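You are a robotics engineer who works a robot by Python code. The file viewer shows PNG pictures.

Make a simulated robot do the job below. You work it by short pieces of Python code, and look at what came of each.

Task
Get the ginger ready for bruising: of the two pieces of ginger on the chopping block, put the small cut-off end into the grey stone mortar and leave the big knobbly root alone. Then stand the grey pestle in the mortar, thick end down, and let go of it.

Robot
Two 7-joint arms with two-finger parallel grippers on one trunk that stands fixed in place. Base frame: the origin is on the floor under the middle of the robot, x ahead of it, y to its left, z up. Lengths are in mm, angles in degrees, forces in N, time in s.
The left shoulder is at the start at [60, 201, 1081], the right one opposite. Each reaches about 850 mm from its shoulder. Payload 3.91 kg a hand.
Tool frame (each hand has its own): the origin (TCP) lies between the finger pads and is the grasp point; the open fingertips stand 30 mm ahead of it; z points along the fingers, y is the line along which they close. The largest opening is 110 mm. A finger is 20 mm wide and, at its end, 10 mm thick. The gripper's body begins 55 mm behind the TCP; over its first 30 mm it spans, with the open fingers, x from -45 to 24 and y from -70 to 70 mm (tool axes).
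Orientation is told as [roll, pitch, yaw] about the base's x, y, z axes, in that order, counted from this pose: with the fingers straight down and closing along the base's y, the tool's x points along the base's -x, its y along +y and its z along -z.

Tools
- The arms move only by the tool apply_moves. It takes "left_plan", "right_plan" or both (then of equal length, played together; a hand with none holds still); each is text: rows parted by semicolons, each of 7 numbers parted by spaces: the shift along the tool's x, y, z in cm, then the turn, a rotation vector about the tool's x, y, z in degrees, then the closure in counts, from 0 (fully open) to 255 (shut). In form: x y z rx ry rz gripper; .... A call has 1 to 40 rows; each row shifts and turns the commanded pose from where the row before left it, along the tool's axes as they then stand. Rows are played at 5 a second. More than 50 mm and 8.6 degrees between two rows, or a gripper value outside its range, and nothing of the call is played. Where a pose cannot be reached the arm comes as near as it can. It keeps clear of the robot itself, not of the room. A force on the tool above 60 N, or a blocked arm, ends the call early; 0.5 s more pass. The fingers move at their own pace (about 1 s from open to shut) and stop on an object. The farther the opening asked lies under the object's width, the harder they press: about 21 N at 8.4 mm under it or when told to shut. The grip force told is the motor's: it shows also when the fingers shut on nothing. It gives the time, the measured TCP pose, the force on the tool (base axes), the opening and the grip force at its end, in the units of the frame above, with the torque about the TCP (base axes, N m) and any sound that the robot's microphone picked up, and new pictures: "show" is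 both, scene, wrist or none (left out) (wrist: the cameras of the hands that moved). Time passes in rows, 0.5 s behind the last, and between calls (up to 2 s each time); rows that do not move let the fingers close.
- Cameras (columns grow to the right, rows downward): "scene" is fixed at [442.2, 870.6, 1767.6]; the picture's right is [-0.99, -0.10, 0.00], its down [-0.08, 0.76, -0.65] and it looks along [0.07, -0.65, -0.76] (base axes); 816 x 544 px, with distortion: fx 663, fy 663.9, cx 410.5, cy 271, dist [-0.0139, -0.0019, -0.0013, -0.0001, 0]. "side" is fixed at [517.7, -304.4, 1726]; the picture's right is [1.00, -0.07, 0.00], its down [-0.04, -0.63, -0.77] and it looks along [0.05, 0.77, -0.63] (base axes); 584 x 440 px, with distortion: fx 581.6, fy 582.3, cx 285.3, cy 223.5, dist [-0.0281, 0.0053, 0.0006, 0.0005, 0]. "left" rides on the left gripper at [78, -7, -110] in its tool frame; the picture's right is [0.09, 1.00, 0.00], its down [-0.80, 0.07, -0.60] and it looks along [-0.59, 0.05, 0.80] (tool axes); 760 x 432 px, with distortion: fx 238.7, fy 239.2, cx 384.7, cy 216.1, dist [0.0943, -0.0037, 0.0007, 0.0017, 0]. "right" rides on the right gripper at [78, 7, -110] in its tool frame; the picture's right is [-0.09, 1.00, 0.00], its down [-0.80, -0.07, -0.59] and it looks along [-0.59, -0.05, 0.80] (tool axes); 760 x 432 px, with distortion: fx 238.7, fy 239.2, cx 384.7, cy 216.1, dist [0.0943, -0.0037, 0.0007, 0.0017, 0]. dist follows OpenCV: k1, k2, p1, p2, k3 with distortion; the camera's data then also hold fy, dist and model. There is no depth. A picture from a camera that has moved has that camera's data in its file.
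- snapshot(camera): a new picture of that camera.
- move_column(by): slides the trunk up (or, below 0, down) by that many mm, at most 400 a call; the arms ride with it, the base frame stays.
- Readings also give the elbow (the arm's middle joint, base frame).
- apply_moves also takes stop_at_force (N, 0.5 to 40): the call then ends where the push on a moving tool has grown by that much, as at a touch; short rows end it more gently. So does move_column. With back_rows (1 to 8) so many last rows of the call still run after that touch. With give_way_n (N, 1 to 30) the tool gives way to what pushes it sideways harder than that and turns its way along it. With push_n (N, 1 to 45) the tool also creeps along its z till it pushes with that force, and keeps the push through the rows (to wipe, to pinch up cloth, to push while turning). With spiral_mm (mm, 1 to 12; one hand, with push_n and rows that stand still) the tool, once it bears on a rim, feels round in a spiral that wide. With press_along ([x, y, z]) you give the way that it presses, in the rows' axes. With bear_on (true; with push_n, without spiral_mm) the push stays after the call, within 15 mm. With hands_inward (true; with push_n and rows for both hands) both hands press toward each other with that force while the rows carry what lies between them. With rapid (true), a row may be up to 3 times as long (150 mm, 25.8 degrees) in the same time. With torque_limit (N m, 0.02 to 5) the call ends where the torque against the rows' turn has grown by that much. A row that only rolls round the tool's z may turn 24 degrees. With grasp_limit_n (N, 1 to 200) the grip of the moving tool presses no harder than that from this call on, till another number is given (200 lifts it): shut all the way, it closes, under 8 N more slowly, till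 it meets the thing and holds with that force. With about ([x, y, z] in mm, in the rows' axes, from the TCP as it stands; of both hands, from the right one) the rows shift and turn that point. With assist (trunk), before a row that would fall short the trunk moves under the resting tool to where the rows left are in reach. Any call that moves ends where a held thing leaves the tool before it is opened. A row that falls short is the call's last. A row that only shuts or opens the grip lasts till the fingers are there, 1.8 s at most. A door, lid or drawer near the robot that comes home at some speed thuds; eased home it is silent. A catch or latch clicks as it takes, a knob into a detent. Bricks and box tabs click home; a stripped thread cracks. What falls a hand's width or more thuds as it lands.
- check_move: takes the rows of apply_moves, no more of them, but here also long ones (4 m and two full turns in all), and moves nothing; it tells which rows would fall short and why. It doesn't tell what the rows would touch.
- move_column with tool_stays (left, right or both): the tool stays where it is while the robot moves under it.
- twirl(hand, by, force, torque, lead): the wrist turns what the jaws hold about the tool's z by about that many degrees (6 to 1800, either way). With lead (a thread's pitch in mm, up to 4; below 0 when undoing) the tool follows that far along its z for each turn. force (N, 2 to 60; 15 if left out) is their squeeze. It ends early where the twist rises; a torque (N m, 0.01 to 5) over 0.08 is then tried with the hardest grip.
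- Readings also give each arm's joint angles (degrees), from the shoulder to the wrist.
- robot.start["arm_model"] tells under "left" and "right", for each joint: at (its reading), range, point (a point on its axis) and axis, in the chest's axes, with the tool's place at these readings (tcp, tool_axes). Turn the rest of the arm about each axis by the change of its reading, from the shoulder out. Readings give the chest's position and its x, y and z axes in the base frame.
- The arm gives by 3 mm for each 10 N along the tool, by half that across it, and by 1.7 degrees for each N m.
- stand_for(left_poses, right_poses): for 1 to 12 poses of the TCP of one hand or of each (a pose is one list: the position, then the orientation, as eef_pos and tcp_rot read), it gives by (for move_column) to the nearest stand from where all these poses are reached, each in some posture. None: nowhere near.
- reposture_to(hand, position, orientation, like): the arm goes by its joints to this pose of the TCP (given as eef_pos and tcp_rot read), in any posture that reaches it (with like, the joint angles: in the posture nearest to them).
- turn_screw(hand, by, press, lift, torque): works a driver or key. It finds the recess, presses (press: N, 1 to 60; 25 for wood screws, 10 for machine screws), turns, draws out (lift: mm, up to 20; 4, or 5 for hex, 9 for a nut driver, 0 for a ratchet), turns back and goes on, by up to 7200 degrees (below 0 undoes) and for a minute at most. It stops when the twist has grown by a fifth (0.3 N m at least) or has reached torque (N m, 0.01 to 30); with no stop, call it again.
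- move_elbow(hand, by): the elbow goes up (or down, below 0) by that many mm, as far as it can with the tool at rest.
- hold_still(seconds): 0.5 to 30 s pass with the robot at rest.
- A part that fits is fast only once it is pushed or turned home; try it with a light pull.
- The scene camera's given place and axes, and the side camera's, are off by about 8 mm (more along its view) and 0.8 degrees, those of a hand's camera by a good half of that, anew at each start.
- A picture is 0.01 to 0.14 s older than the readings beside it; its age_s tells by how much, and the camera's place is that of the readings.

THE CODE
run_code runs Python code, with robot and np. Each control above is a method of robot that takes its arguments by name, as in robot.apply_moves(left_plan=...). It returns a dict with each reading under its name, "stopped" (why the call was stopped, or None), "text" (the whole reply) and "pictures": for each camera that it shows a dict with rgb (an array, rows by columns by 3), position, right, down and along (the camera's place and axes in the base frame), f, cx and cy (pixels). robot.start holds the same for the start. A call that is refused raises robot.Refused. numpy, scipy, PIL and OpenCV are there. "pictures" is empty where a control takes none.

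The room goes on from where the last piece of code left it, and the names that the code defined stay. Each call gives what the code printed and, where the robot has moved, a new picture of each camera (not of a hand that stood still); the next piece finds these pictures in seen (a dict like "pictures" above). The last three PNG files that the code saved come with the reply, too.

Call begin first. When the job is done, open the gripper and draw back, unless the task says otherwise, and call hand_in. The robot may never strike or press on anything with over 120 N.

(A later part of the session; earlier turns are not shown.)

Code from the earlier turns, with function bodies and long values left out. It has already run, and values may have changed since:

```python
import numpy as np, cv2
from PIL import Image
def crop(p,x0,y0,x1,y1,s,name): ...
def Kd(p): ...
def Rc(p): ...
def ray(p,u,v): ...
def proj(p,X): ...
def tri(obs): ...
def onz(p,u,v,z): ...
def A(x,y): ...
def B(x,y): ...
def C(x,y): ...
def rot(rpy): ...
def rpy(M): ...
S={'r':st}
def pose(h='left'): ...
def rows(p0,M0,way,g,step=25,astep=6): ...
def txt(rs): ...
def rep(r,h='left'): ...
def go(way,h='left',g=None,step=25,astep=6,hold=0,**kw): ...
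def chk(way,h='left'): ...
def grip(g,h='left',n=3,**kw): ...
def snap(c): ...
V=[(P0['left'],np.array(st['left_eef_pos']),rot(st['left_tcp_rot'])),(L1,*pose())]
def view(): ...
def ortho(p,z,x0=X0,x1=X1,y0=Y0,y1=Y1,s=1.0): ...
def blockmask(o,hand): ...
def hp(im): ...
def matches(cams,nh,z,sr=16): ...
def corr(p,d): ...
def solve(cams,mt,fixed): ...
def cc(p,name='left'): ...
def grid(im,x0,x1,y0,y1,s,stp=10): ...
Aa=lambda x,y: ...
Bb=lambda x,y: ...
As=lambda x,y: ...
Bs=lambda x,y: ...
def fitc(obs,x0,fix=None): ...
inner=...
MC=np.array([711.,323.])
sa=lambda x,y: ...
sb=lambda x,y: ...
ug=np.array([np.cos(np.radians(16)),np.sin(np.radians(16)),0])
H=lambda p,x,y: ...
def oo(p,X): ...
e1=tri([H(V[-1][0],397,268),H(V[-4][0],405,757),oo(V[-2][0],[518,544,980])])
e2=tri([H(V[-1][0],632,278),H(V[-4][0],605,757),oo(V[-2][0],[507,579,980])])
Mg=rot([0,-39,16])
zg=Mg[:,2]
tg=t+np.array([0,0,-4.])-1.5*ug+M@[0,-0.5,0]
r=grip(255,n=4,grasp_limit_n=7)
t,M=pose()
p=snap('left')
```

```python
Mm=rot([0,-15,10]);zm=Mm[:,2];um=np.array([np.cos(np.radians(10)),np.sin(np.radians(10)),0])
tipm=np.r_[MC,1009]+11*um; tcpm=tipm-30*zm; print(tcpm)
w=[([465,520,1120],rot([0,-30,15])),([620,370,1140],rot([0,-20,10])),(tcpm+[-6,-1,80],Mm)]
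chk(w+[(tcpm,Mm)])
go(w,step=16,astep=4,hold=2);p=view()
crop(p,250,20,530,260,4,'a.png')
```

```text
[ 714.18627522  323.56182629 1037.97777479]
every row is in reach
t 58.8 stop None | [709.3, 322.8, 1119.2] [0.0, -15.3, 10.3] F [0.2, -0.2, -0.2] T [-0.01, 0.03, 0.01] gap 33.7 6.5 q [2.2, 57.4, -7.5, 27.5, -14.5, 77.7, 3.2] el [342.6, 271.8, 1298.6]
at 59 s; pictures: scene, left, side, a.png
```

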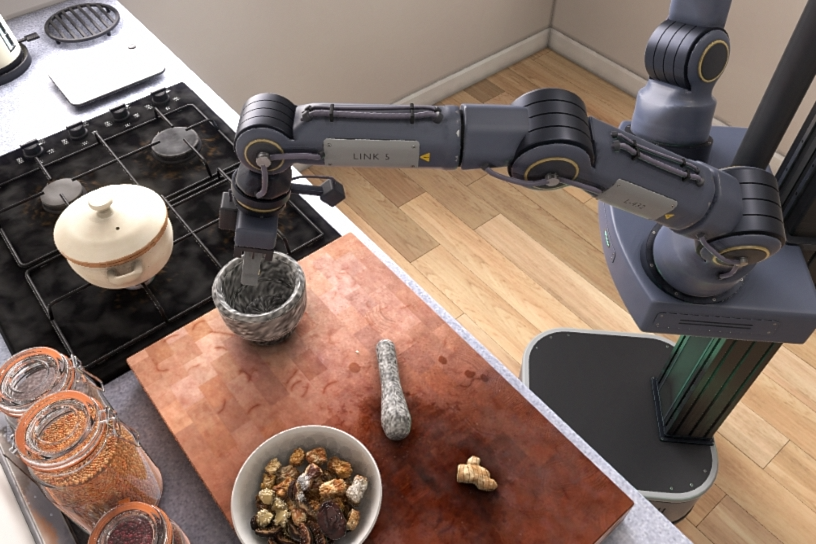

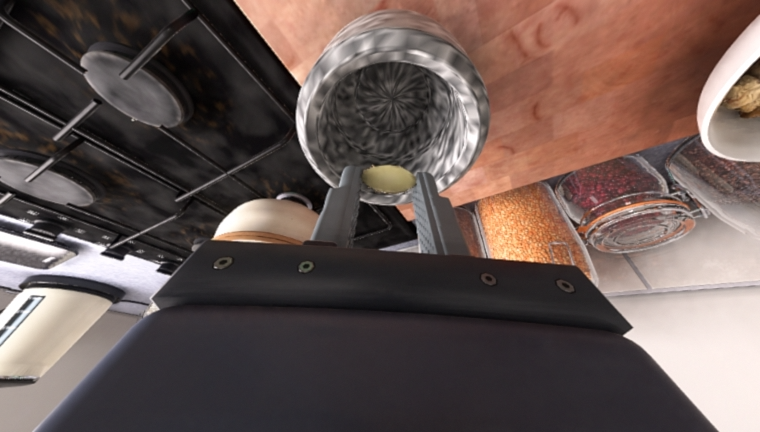

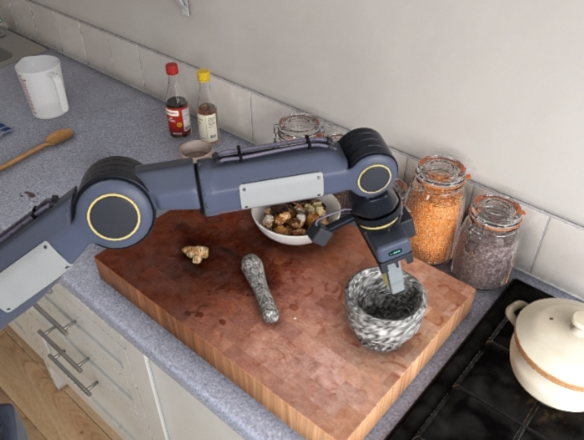

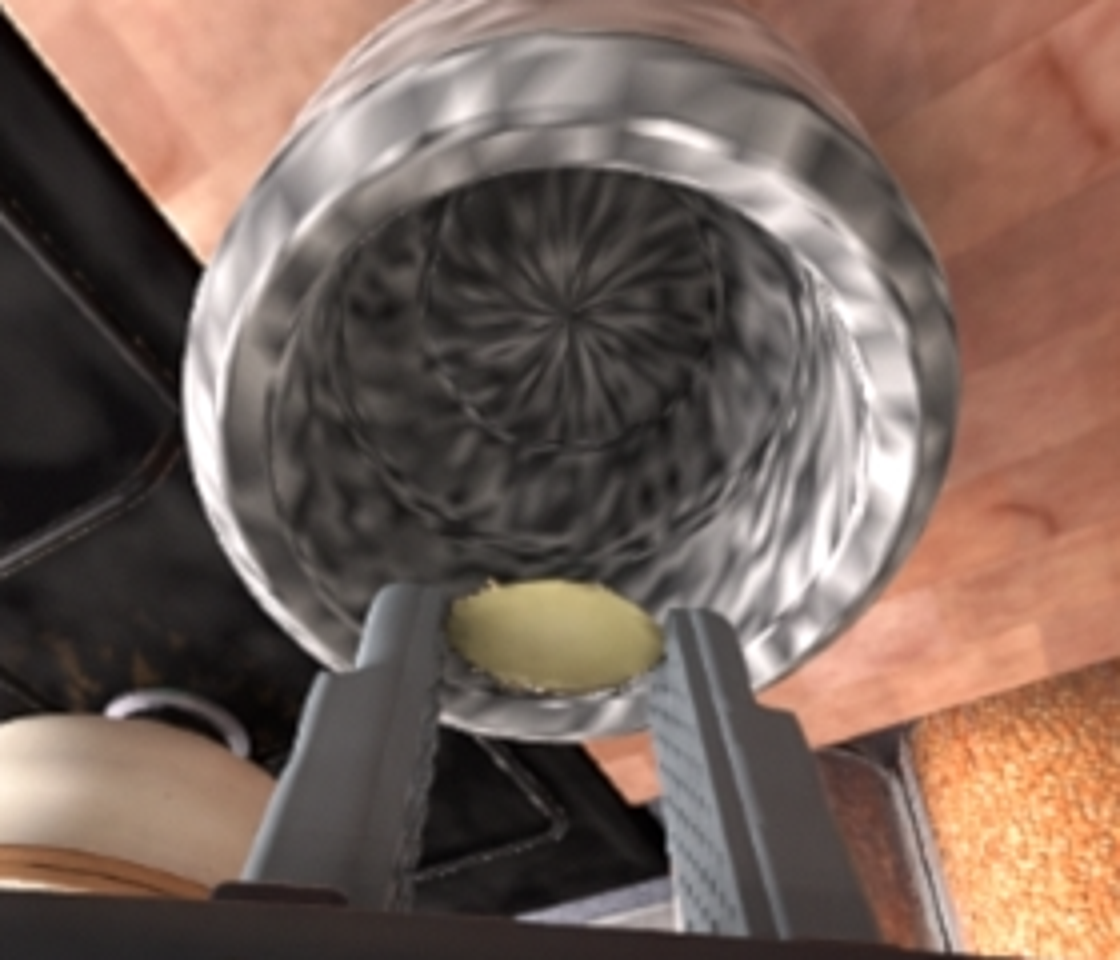

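```python
pc=cc(V[-1][0]);Cc=lambda x,y:(pc,250+(x+.5)/4-.5,20+(y+.5)/4-.5)
print(tri([Cc(570,317),Aa(666,288),Bb(598,392)]))
m2=fitc([Cc(*q) for q in [(570,166),(420,205),(300,320),(272,450),(310,590),(780,620),(860,480),(850,340),(760,215),(560,695)]]+inner,[710,320,1060,50])
r=go([(tcpm+[0,0,25],Mm)],step=5,hold=1,stop_at_force=3)
if not r['stopped']: r=go([(tcpm,Mm)],step=2.5,hold=2,stop_at_force=2.5)
p=view();crop(p,200,20,580,300,3,'a.png')
```

```text
(array([715. , 324.1, 989.3]), [2.3, 1.2, 1.3])
[ 711.6  321.8 1060.6   51.3] [ 0.6  0.7  1.2  1.1  4.  -0.9 -1.3 -0.6  1.  -1.6 -0.6 -1.1 -2.5 -0.9
  1.   1.7  0.5  0.5  0.7  0.8  0.4  0.3 -0.6 -1.4  1.2  1.7  0.5 -0.5
 -0.  -0.3 -0.2 -2.6 -1.1 -0.1 -0.4 -1. ]
t 62.1 stop None | [714.9, 324.3, 1063.0] [0.0, -14.7, 10.3] F [0.0, 0.4, -0.7] T [-0.01, 0.02, 0.0] gap 33.7 6.3 q [3.9, 59.9, -7.6, 32.2, -14.4, 70.8, 3.7] el [351.0, 278.3, 1288.4]
t 64.9 stop None | [713.5, 323.2, 1037.9] [0.0, -15.3, 9.7] F [-0.5, 0.3, -0.2] T [-0.03, 0.03, 0.0] gap 33.7 5.9 q [4.3, 59.7, -7.6, 37.1, -14.5, 65.5, 4.0] el [351.1, 276.9, 1288.3]
at 65 s; pictures: scene, left, side, a.png
```

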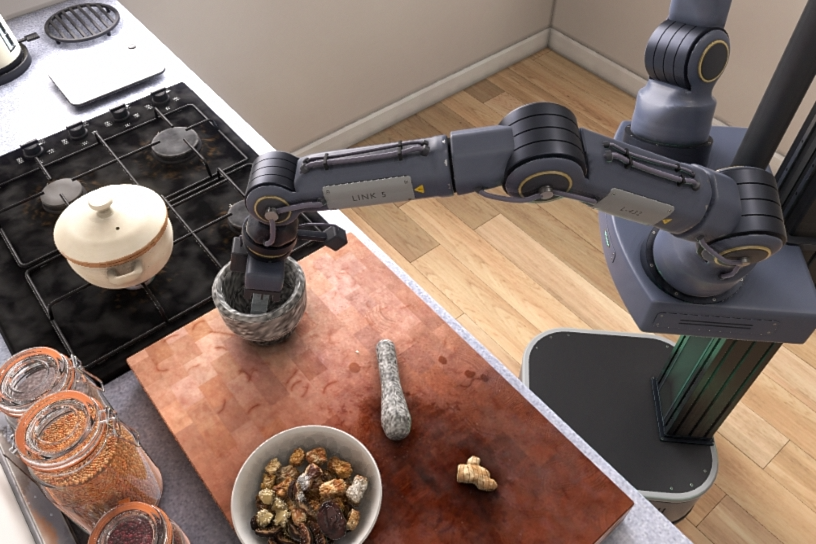

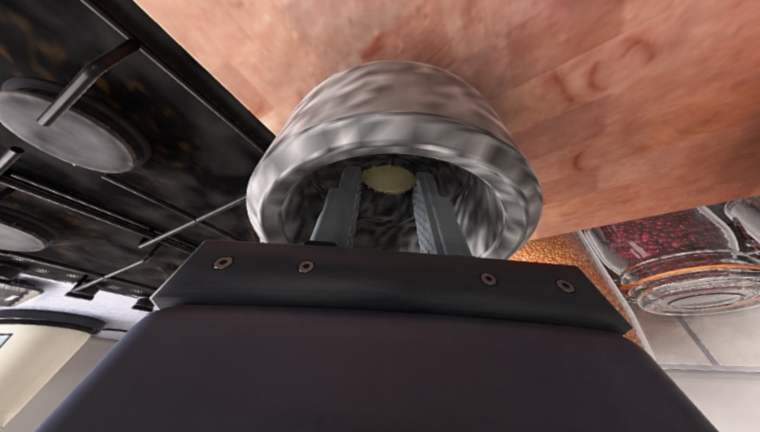

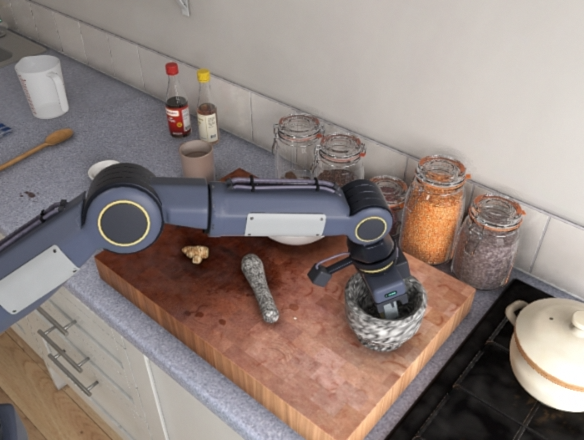

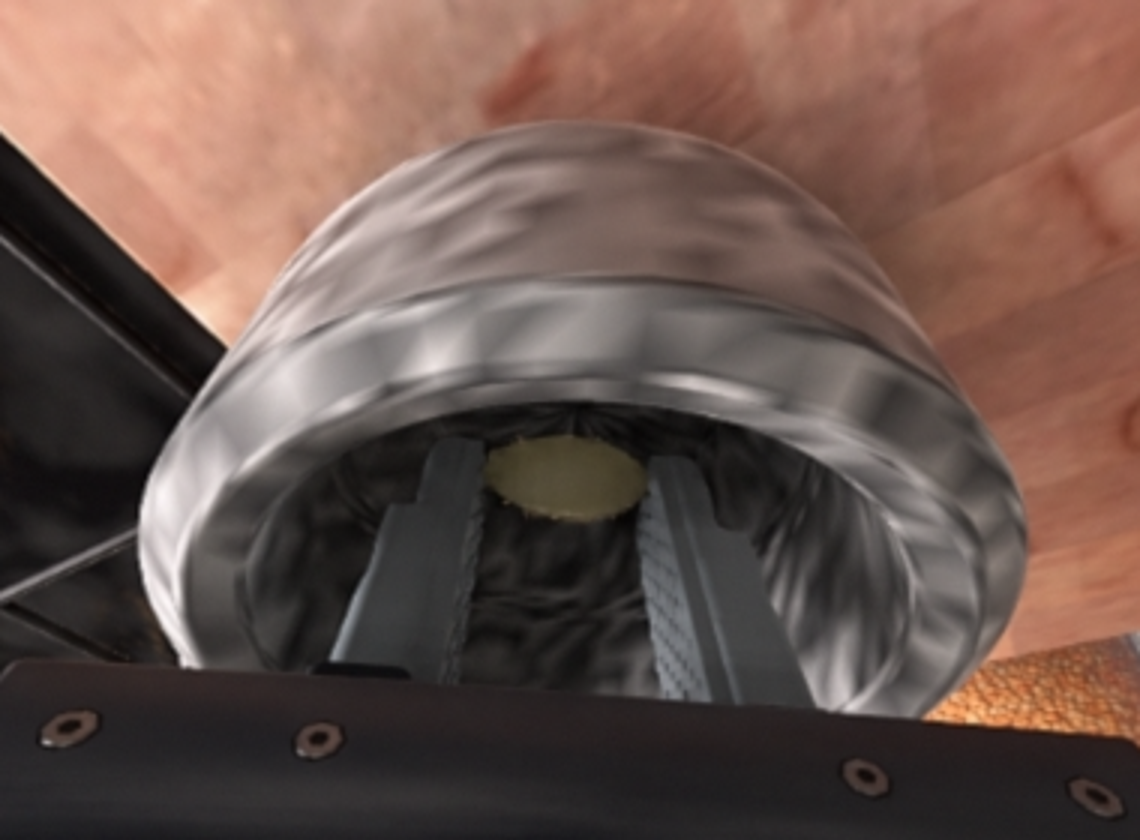

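```python
t,M=pose()
r=go([(t+[0,1,-5],M)],step=1,hold=2,stop_at_force=2)
if r['stopped']:
    t,M=pose(); go([(t+[0,0,3],M)],hold=1)
r=grip(160,n=4)
p=snap('left');crop(p,200,20,580,300,3,'a.png')
```

```text
t 67.2 stop None | [712.2, 324.3, 1033.4] [0.1, -15.3, 9.8] F [0.4, 0.9, -0.6] T [0.03, 0.0, -0.04] gap 33.7 6.2 q [4.5, 59.9, -7.6, 37.4, -14.5, 64.9, 3.9] el [353.5, 280.2, 1284.5]
t 68.6 stop None | [713.1, 323.6, 1033.7] [0.1, -15.2, 9.8] F [-0.2, 0.6, 0.2] T [-0.03, 0.01, -0.01] gap 40.8 0.0 q [4.6, 60.1, -7.6, 37.2, -14.5, 65.0, 3.9] el [354.0, 279.9, 1286.6]
at 69 s; pictures: scene, left, side, a.png
```

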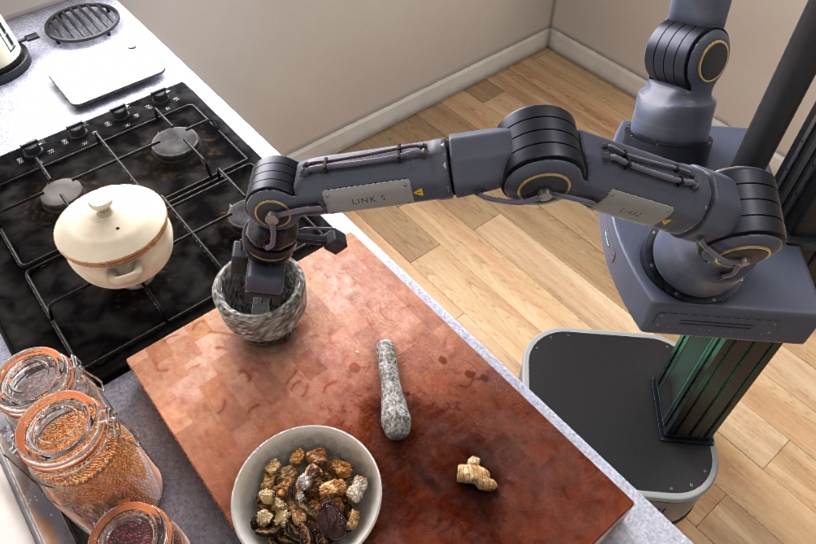

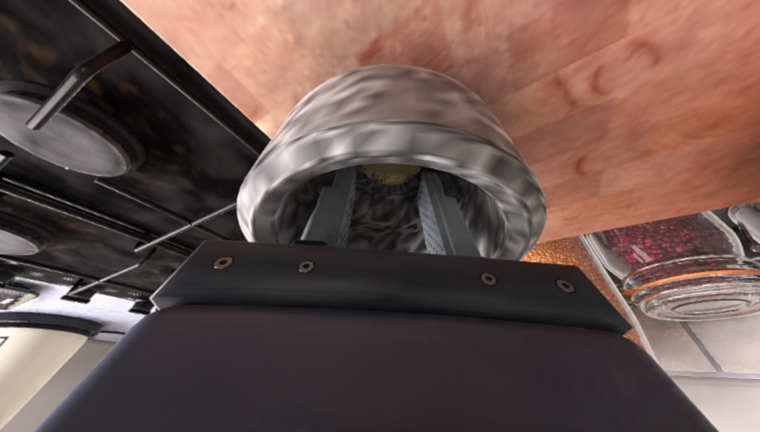

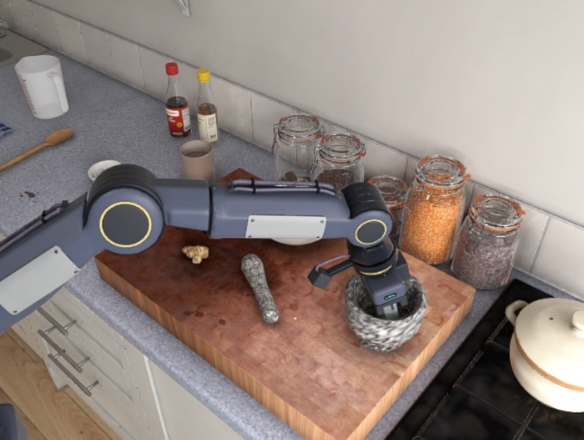

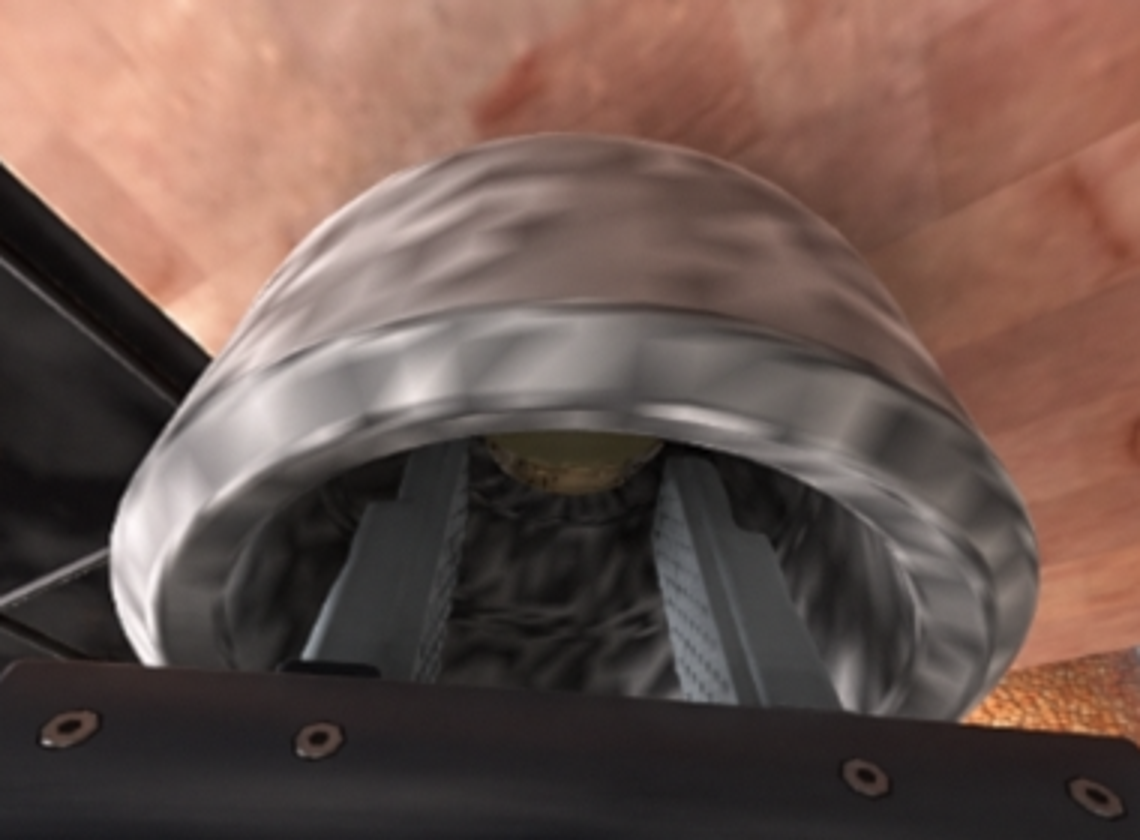

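```python
t,M=pose()
go([(t+[-3,0,85],Mm)],step=8,hold=2);p=view();crop(p,250,20,530,260,4,'a.png')
go([([680,350,1130],rot([0,-12,-35]))],hold=2);p=view();crop(p,250,20,530,260,4,'b.png')
b=(660,765,270,375,5)
Image.fromarray(np.hstack([grid(ortho(cc(v[0]),1003,*b)[0],*b) for v in V[-2:]])).save('c.png')
```

```text
t 71.7 stop None | [710.9, 325.9, 1117.8] [0.1, -15.2, 9.8] F [0.4, -0.4, 0.1] T [0.04, 0.02, -0.02] gap 40.8 0.0 q [2.5, 57.7, -7.6, 27.0, -14.2, 77.8, 2.4] el [348.5, 274.0, 1298.5]
t 74.3 stop None | [678.3, 350.5, 1129.8] [-0.3, -12.3, -34.9] F [-0.4, -0.2, 0.5] T [0.0, -0.02, -0.01] gap 40.8 0.0 q [9.8, 56.9, 1.7, 22.0, -12.2, 89.1, -46.7] el [339.6, 310.4, 1292.3]
at 75 s; pictures: scene, left, side, a.png, b.png, c.png
```

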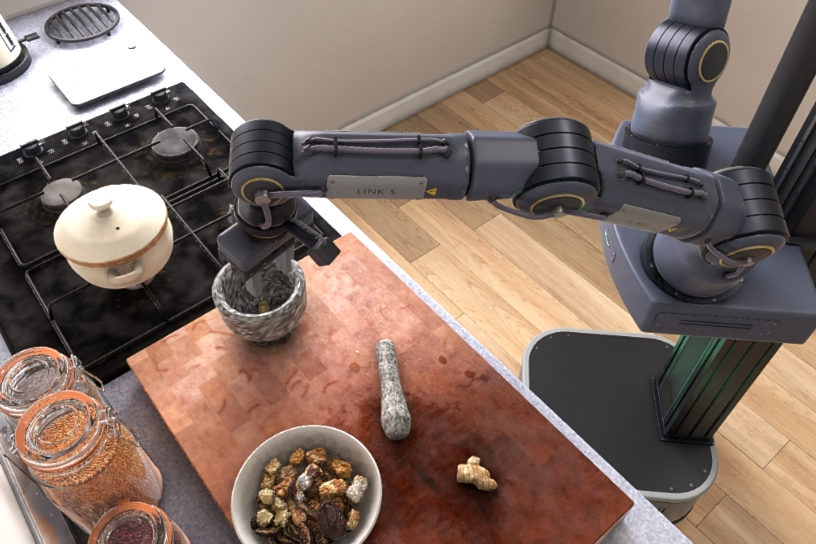

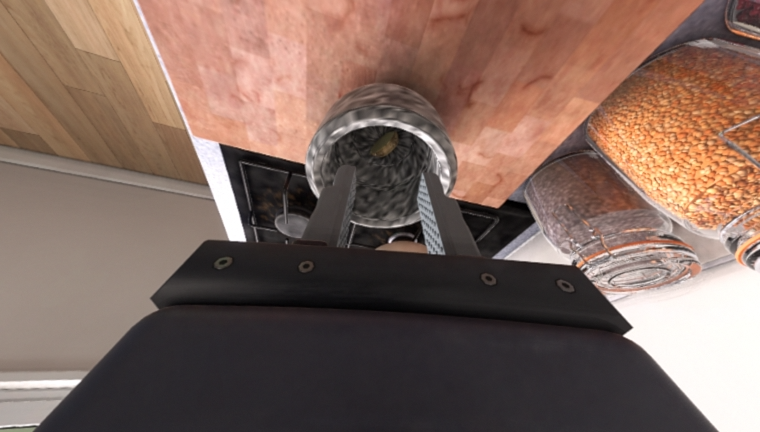

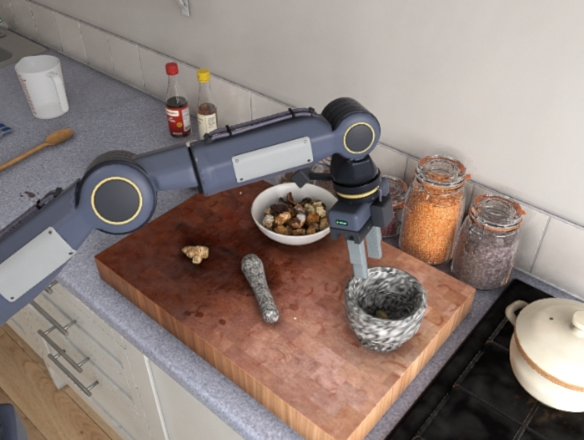

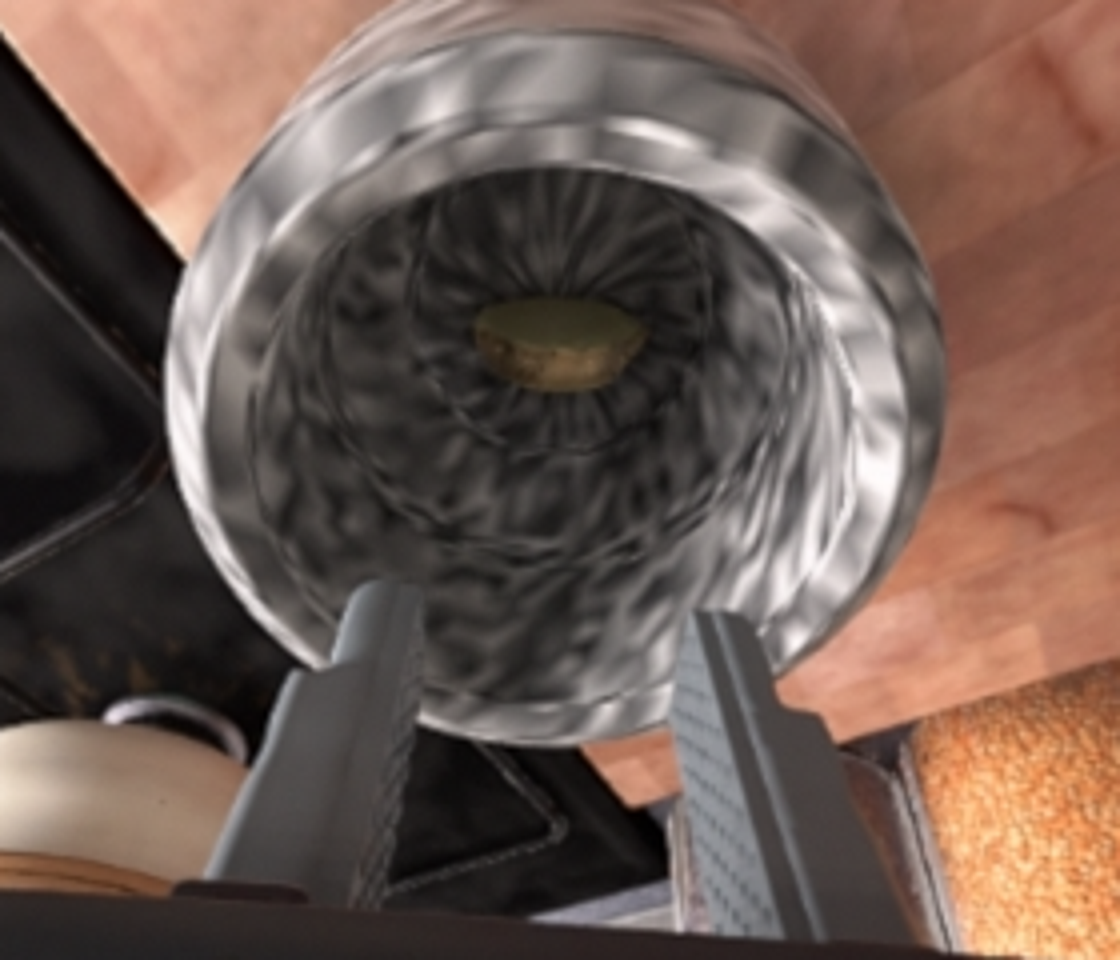

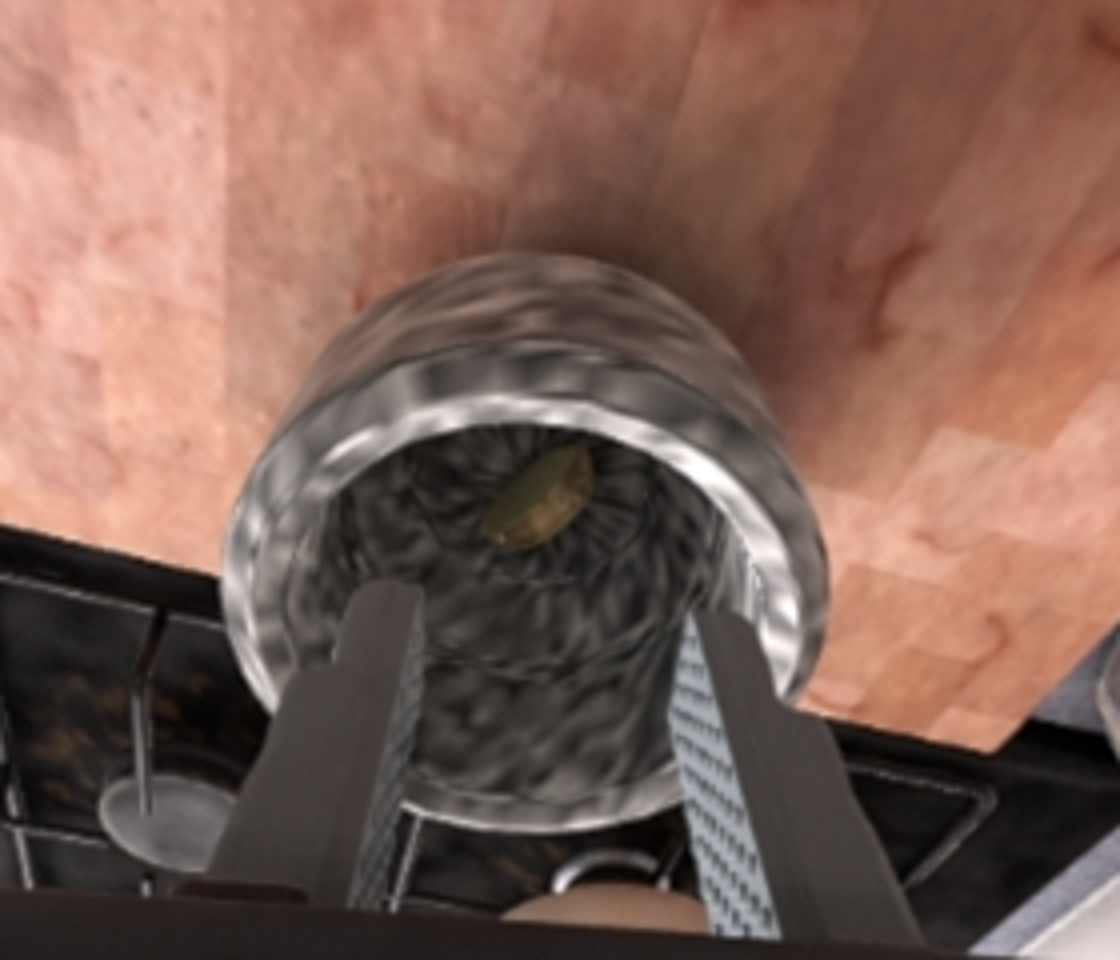

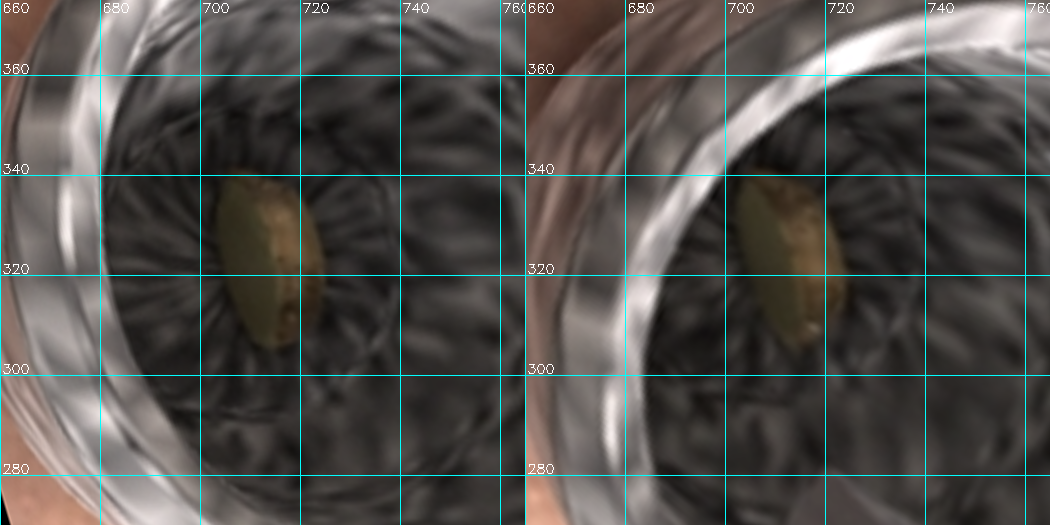

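```python
go([([600,390,1140],rot([0,0,-60])),([520,400,1110],rot([0,0,-78]))],g=100,hold=2);p1=view()
go([([525,375,1100],rot([0,20,-78]))],hold=2);p2=view()
b=(470,560,320,520,4)
Image.fromarray(np.hstack([grid(ortho(cc(v),985,*b)[0],*b) for v in [V[4][0],V[5][0],p1,p2]])).save('c.png')
```

```text
t 77.3 stop None | [518.8, 398.9, 1110.3] [0.0, 0.1, -77.9] F [0.5, 0.0, 0.3] T [0.01, 0.0, -0.02] gap 66.8 0.0 q [16.7, 29.5, 3.0, 70.8, -21.7, 75.4, -87.4] el [221.9, 347.3, 1393.3]
t 79.2 stop None | [526.7, 374.3, 1100.5] [0.0, 19.7, -77.9] F [-0.4, -0.1, 0.3] T [-0.05, 0.01, -0.01] gap 66.8 0.0 q [3.5, 33.2, -3.0, 74.8, -39.3, 76.2, -72.0] el [243.0, 307.9, 1396.8]
at 80 s; pictures: scene, left, side, c.png
```

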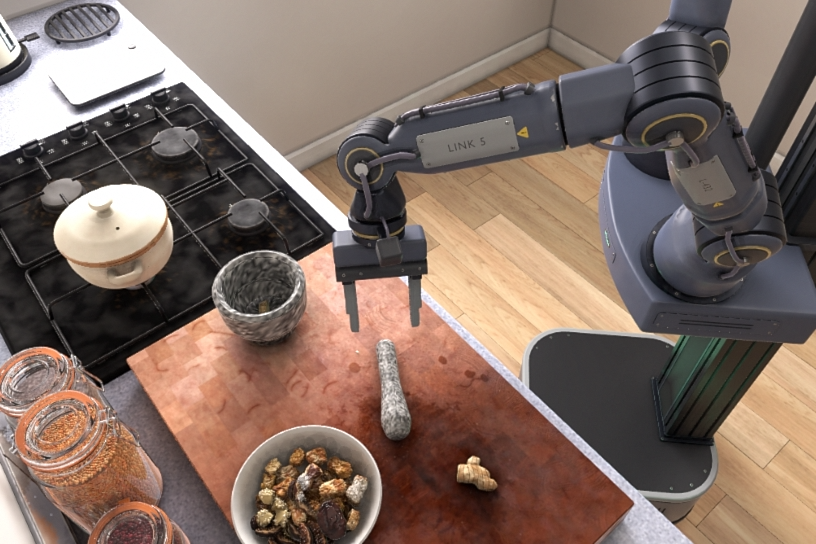

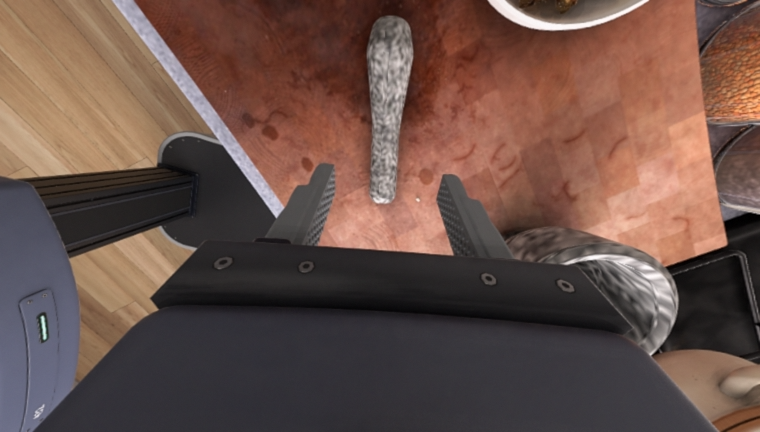

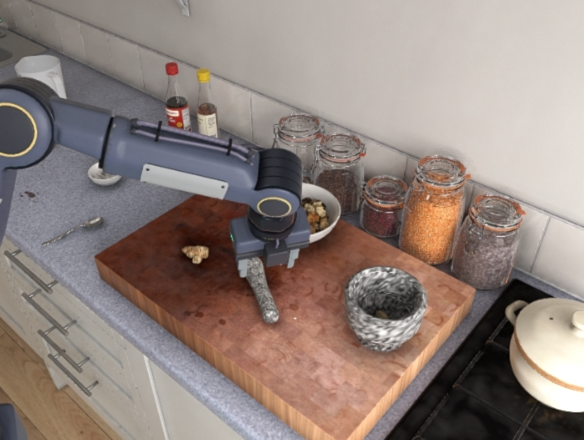

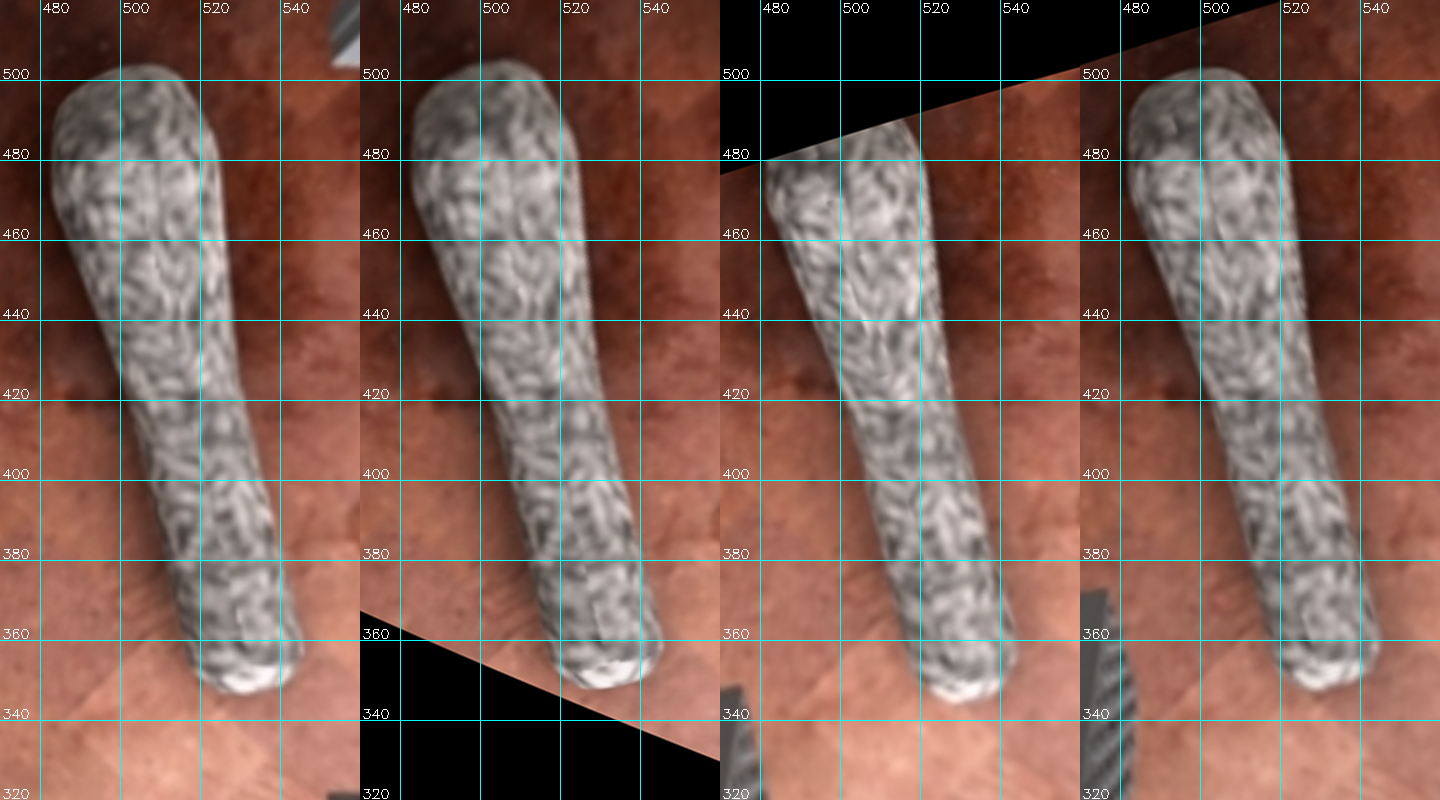

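```python
Mp=rot([0,40,-77.2]);zp=Mp[:,2]
GP=np.array([522.2,394.8,984.3]); tcpp=GP-21.5*zp; print(tcpp,zp,tcpp+Mp@[-10,0,30])
chk([(tcpp-60*zp,Mp),(tcpp,Mp),(tcpp+[0,0,80],Mp),([560,390,1170],rot([0,0,-60])),([620,360,1215],rot([0,-45,-20])),([675,325,1215],rot([0,-47,-20])),([675,325,1125],rot([0,-47,-20])),([640,345,1100],rot([0,-73,-20]))])
go([(tcpp-55*zp,Mp)],g=128,step=14,astep=4,hold=2);p=view()
t,M=pose()
im=p['rgb'].copy()
ax=np.array([GP+k*np.array([-.222,.975,.05]) for k in (-48,0,110)])
for q in proj(cc(p),ax): cv2.circle(im,tuple(int(round(a)) for a in q),2,(0,255,0),-1)
crop({'rgb':im},270,0,510,260,4,'a.png')
```

```text
[ 525.26178553  381.32350067 1000.76995553] [-0.14240863  0.62681392 -0.76604444] [522.68668661 392.6578409  971.36074614]
every row is in reach
t 81.5 stop None | [532.2, 349.0, 1044.2] [0.0, 40.4, -77.2] F [-0.4, -0.3, 0.0] T [0.03, -0.01, -0.02] gap 54.6 0.2 q [-7.0, 45.2, -10.1, 78.5, -53.7, 77.6, -53.8] el [296.2, 255.6, 1367.2]
at 82 s; pictures: scene, left, side, a.png
```

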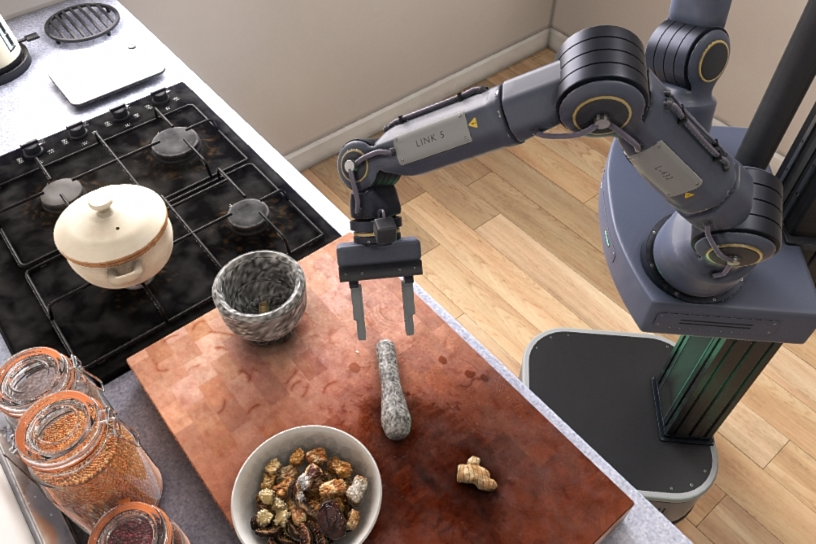

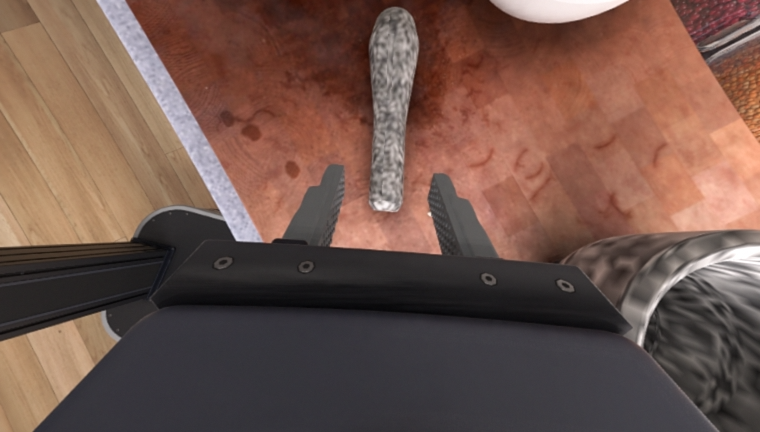

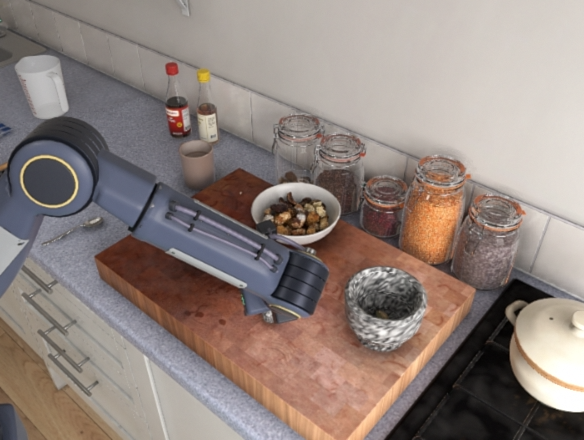

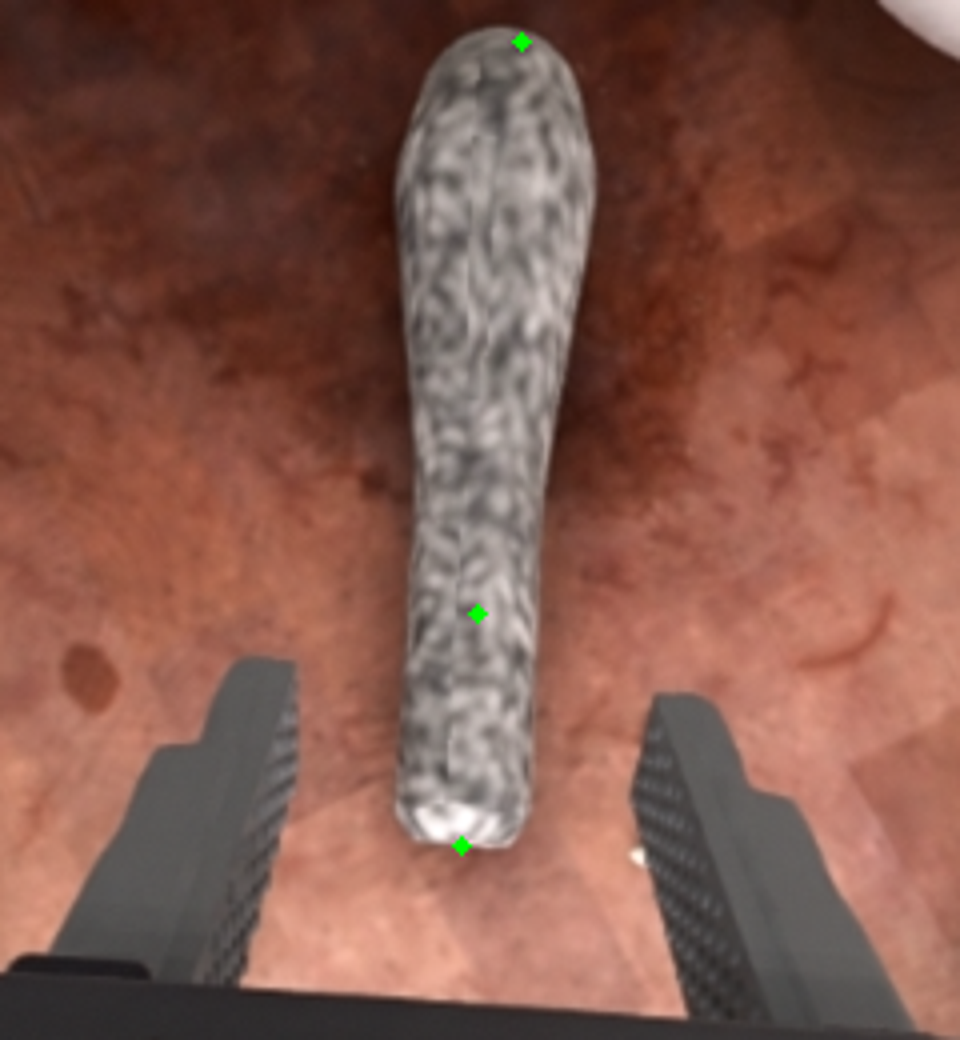

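```python
Mp=rot([0,40,-76.2]);zp=Mp[:,2]
GP=np.array([521.6,394.8,984.3]); tcpp=GP-21.5*zp
r=go([(tcpp-12*zp,Mp)],step=5,hold=1,stop_at_force=3)
if not r['stopped']: r=go([(tcpp,Mp)],step=2,hold=2,stop_at_force=2.5)
p=view();crop(p,270,0,510,260,4,'a.png');t,M=pose();print(t+M@[-10,0,30])
```

```text
t 84.3 stop None | [527.1, 371.9, 1007.7] [-0.3, 39.9, -76.3] F [-0.2, 0.2, 0.1] T [-0.02, -0.03, 0.0] gap 54.6 0.1 q [-3.4, 47.4, -11.2, 79.6, -54.4, 72.6, -52.6] el [310.8, 264.0, 1356.3]
t 86.1 stop None | [524.7, 381.5, 1002.2] [0.3, 39.8, -76.6] F [0.3, -0.6, -0.6] T [0.03, 0.03, 0.01] gap 54.6 0.0 q [-2.5, 47.2, -11.6, 80.8, -55.3, 70.5, -52.3] el [306.8, 269.4, 1355.9]
[522.30264862 392.64734393 972.85071324]
at 87 s; pictures: scene, left, side, a.png
```

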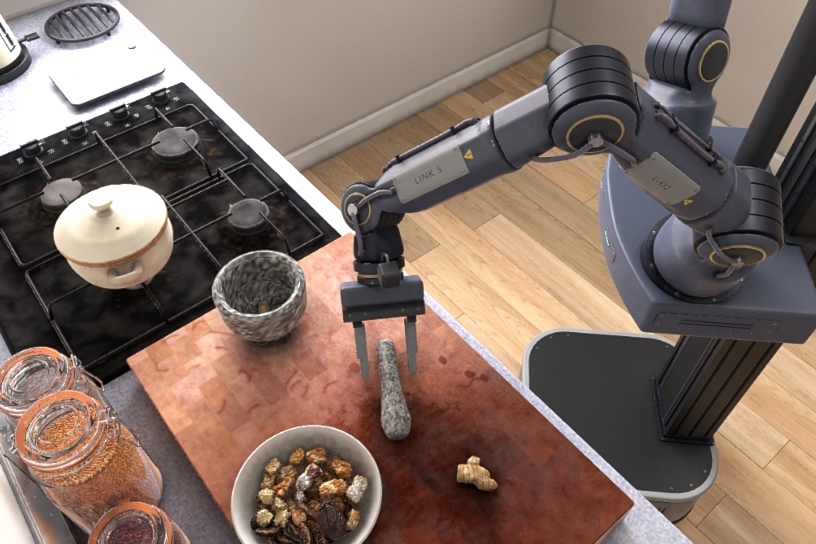

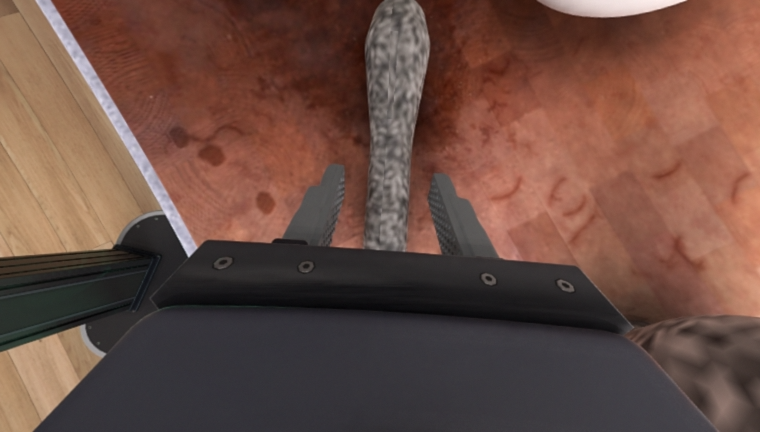

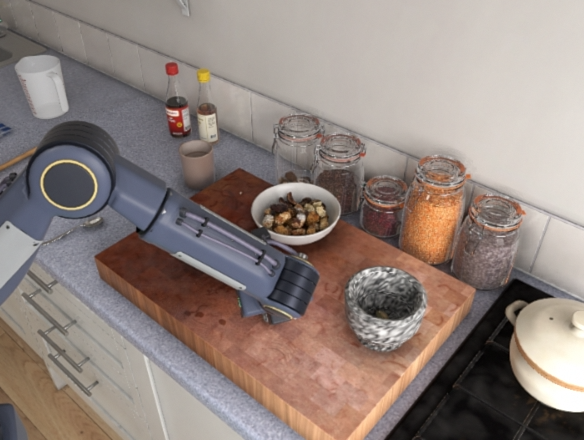

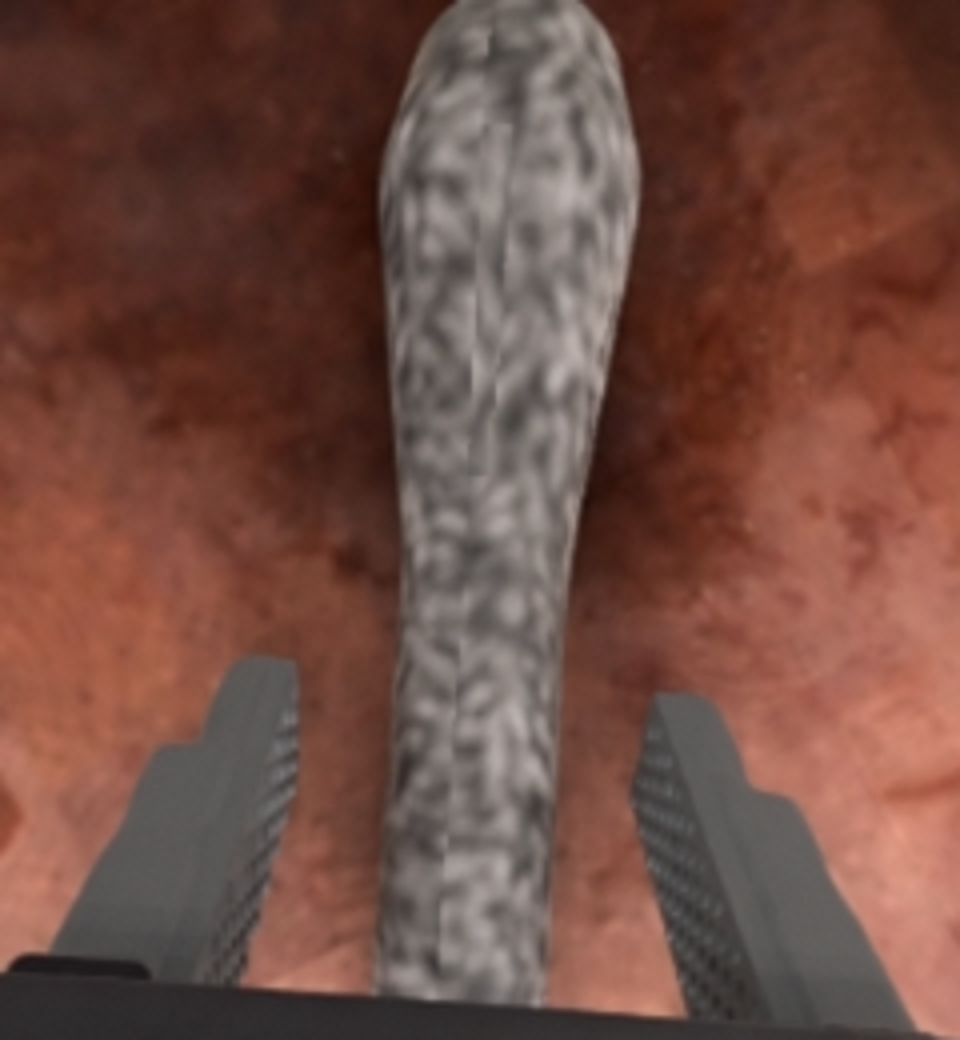

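```python
t,M=pose()
r=go([(t+[0,0,-2]+0.5*M[:,1],Mp)],step=0.7,hold=2,stop_at_force=2.5)
grip(180,n=3,grasp_limit_n=200)
grip(255,n=4)
pg=view();tG,MG=pose()
go([(tG+[0,0,20],MG)],step=3,hold=3)
r=robot.hold_still(seconds=1);print(r['text'][:330]);S['r']=r
pl=snap('left')
Image.fromarray(np.hstack([pg['rgb'][:260,270:510],pl['rgb'][:260,270:510]])).resize((1440,780),Image.BICUBIC).save('a.png')
```

```text
t 87.8 stop None | [524.1, 382.0, 999.0] [0.3, 40.3, -75.4] F [-0.1, 0.1, -0.1] T [-0.01, 0.0, 0.0] gap 54.6 0.0 q [-2.6, 48.1, -11.8, 79.9, -55.0, 71.3, -51.7] el [311.5, 268.0, 1352.5]
t 89.0 stop None | [524.3, 381.9, 999.3] [0.2, 40.3, -75.5] F [0.1, 0.2, 0.3] T [0.04, 0.02, -0.01] gap 32.7 0.1 q [-2.6, 48.1, -11.8, 79.8, -55.0, 71.4, -51.8] el [311.5, 268.0, 1352.5]
t 90.4 stop None | [524.4, 381.8, 998.5] [0.2, 40.3, -75.6] F [0.7, 0.2, 0.3] T [-0.01, -0.03, 0.03] gap 26.7 20.8 q [-2.5, 48.2, -11.8, 79.8, -55.0, 71.4, -51.8] el [310.6, 269.0, 1348.3]
t 93.0 stop None | [526.3, 381.5, 1019.9] [0.3, 40.2, -75.6] F [-0.8, 1.0, -1.5] T [-0.07, -0.03, -0.02] gap 26.7 20.6 q [-3.2, 46.0, -11.6, 79.4, -54.4, 73.3, -53.6] el [302.5, 271.1, 1358.3]
t: 94.0
left_eef_pos: [526.3, 381.5, 1019.9]
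left_tcp_rot: [0.2, 40.3, -75.6]
left_ft_force: [1.0, -0.2, -1.9]
left_mean force: [0.4, -0.04, -2.04]
left_torque: [-0.09, -0.06, -0.03]
left_finger_gap: 26.5
left_grasp_force: 21.1
left_joint angles: [-3.2, 46.0, -11.6, 79.4, -54.4, 73.3, -53.6]
left_elbow: [302.5, 271.1, 1358.3]
ri
at 94 s; pictures: scene, left, side, a.png
```

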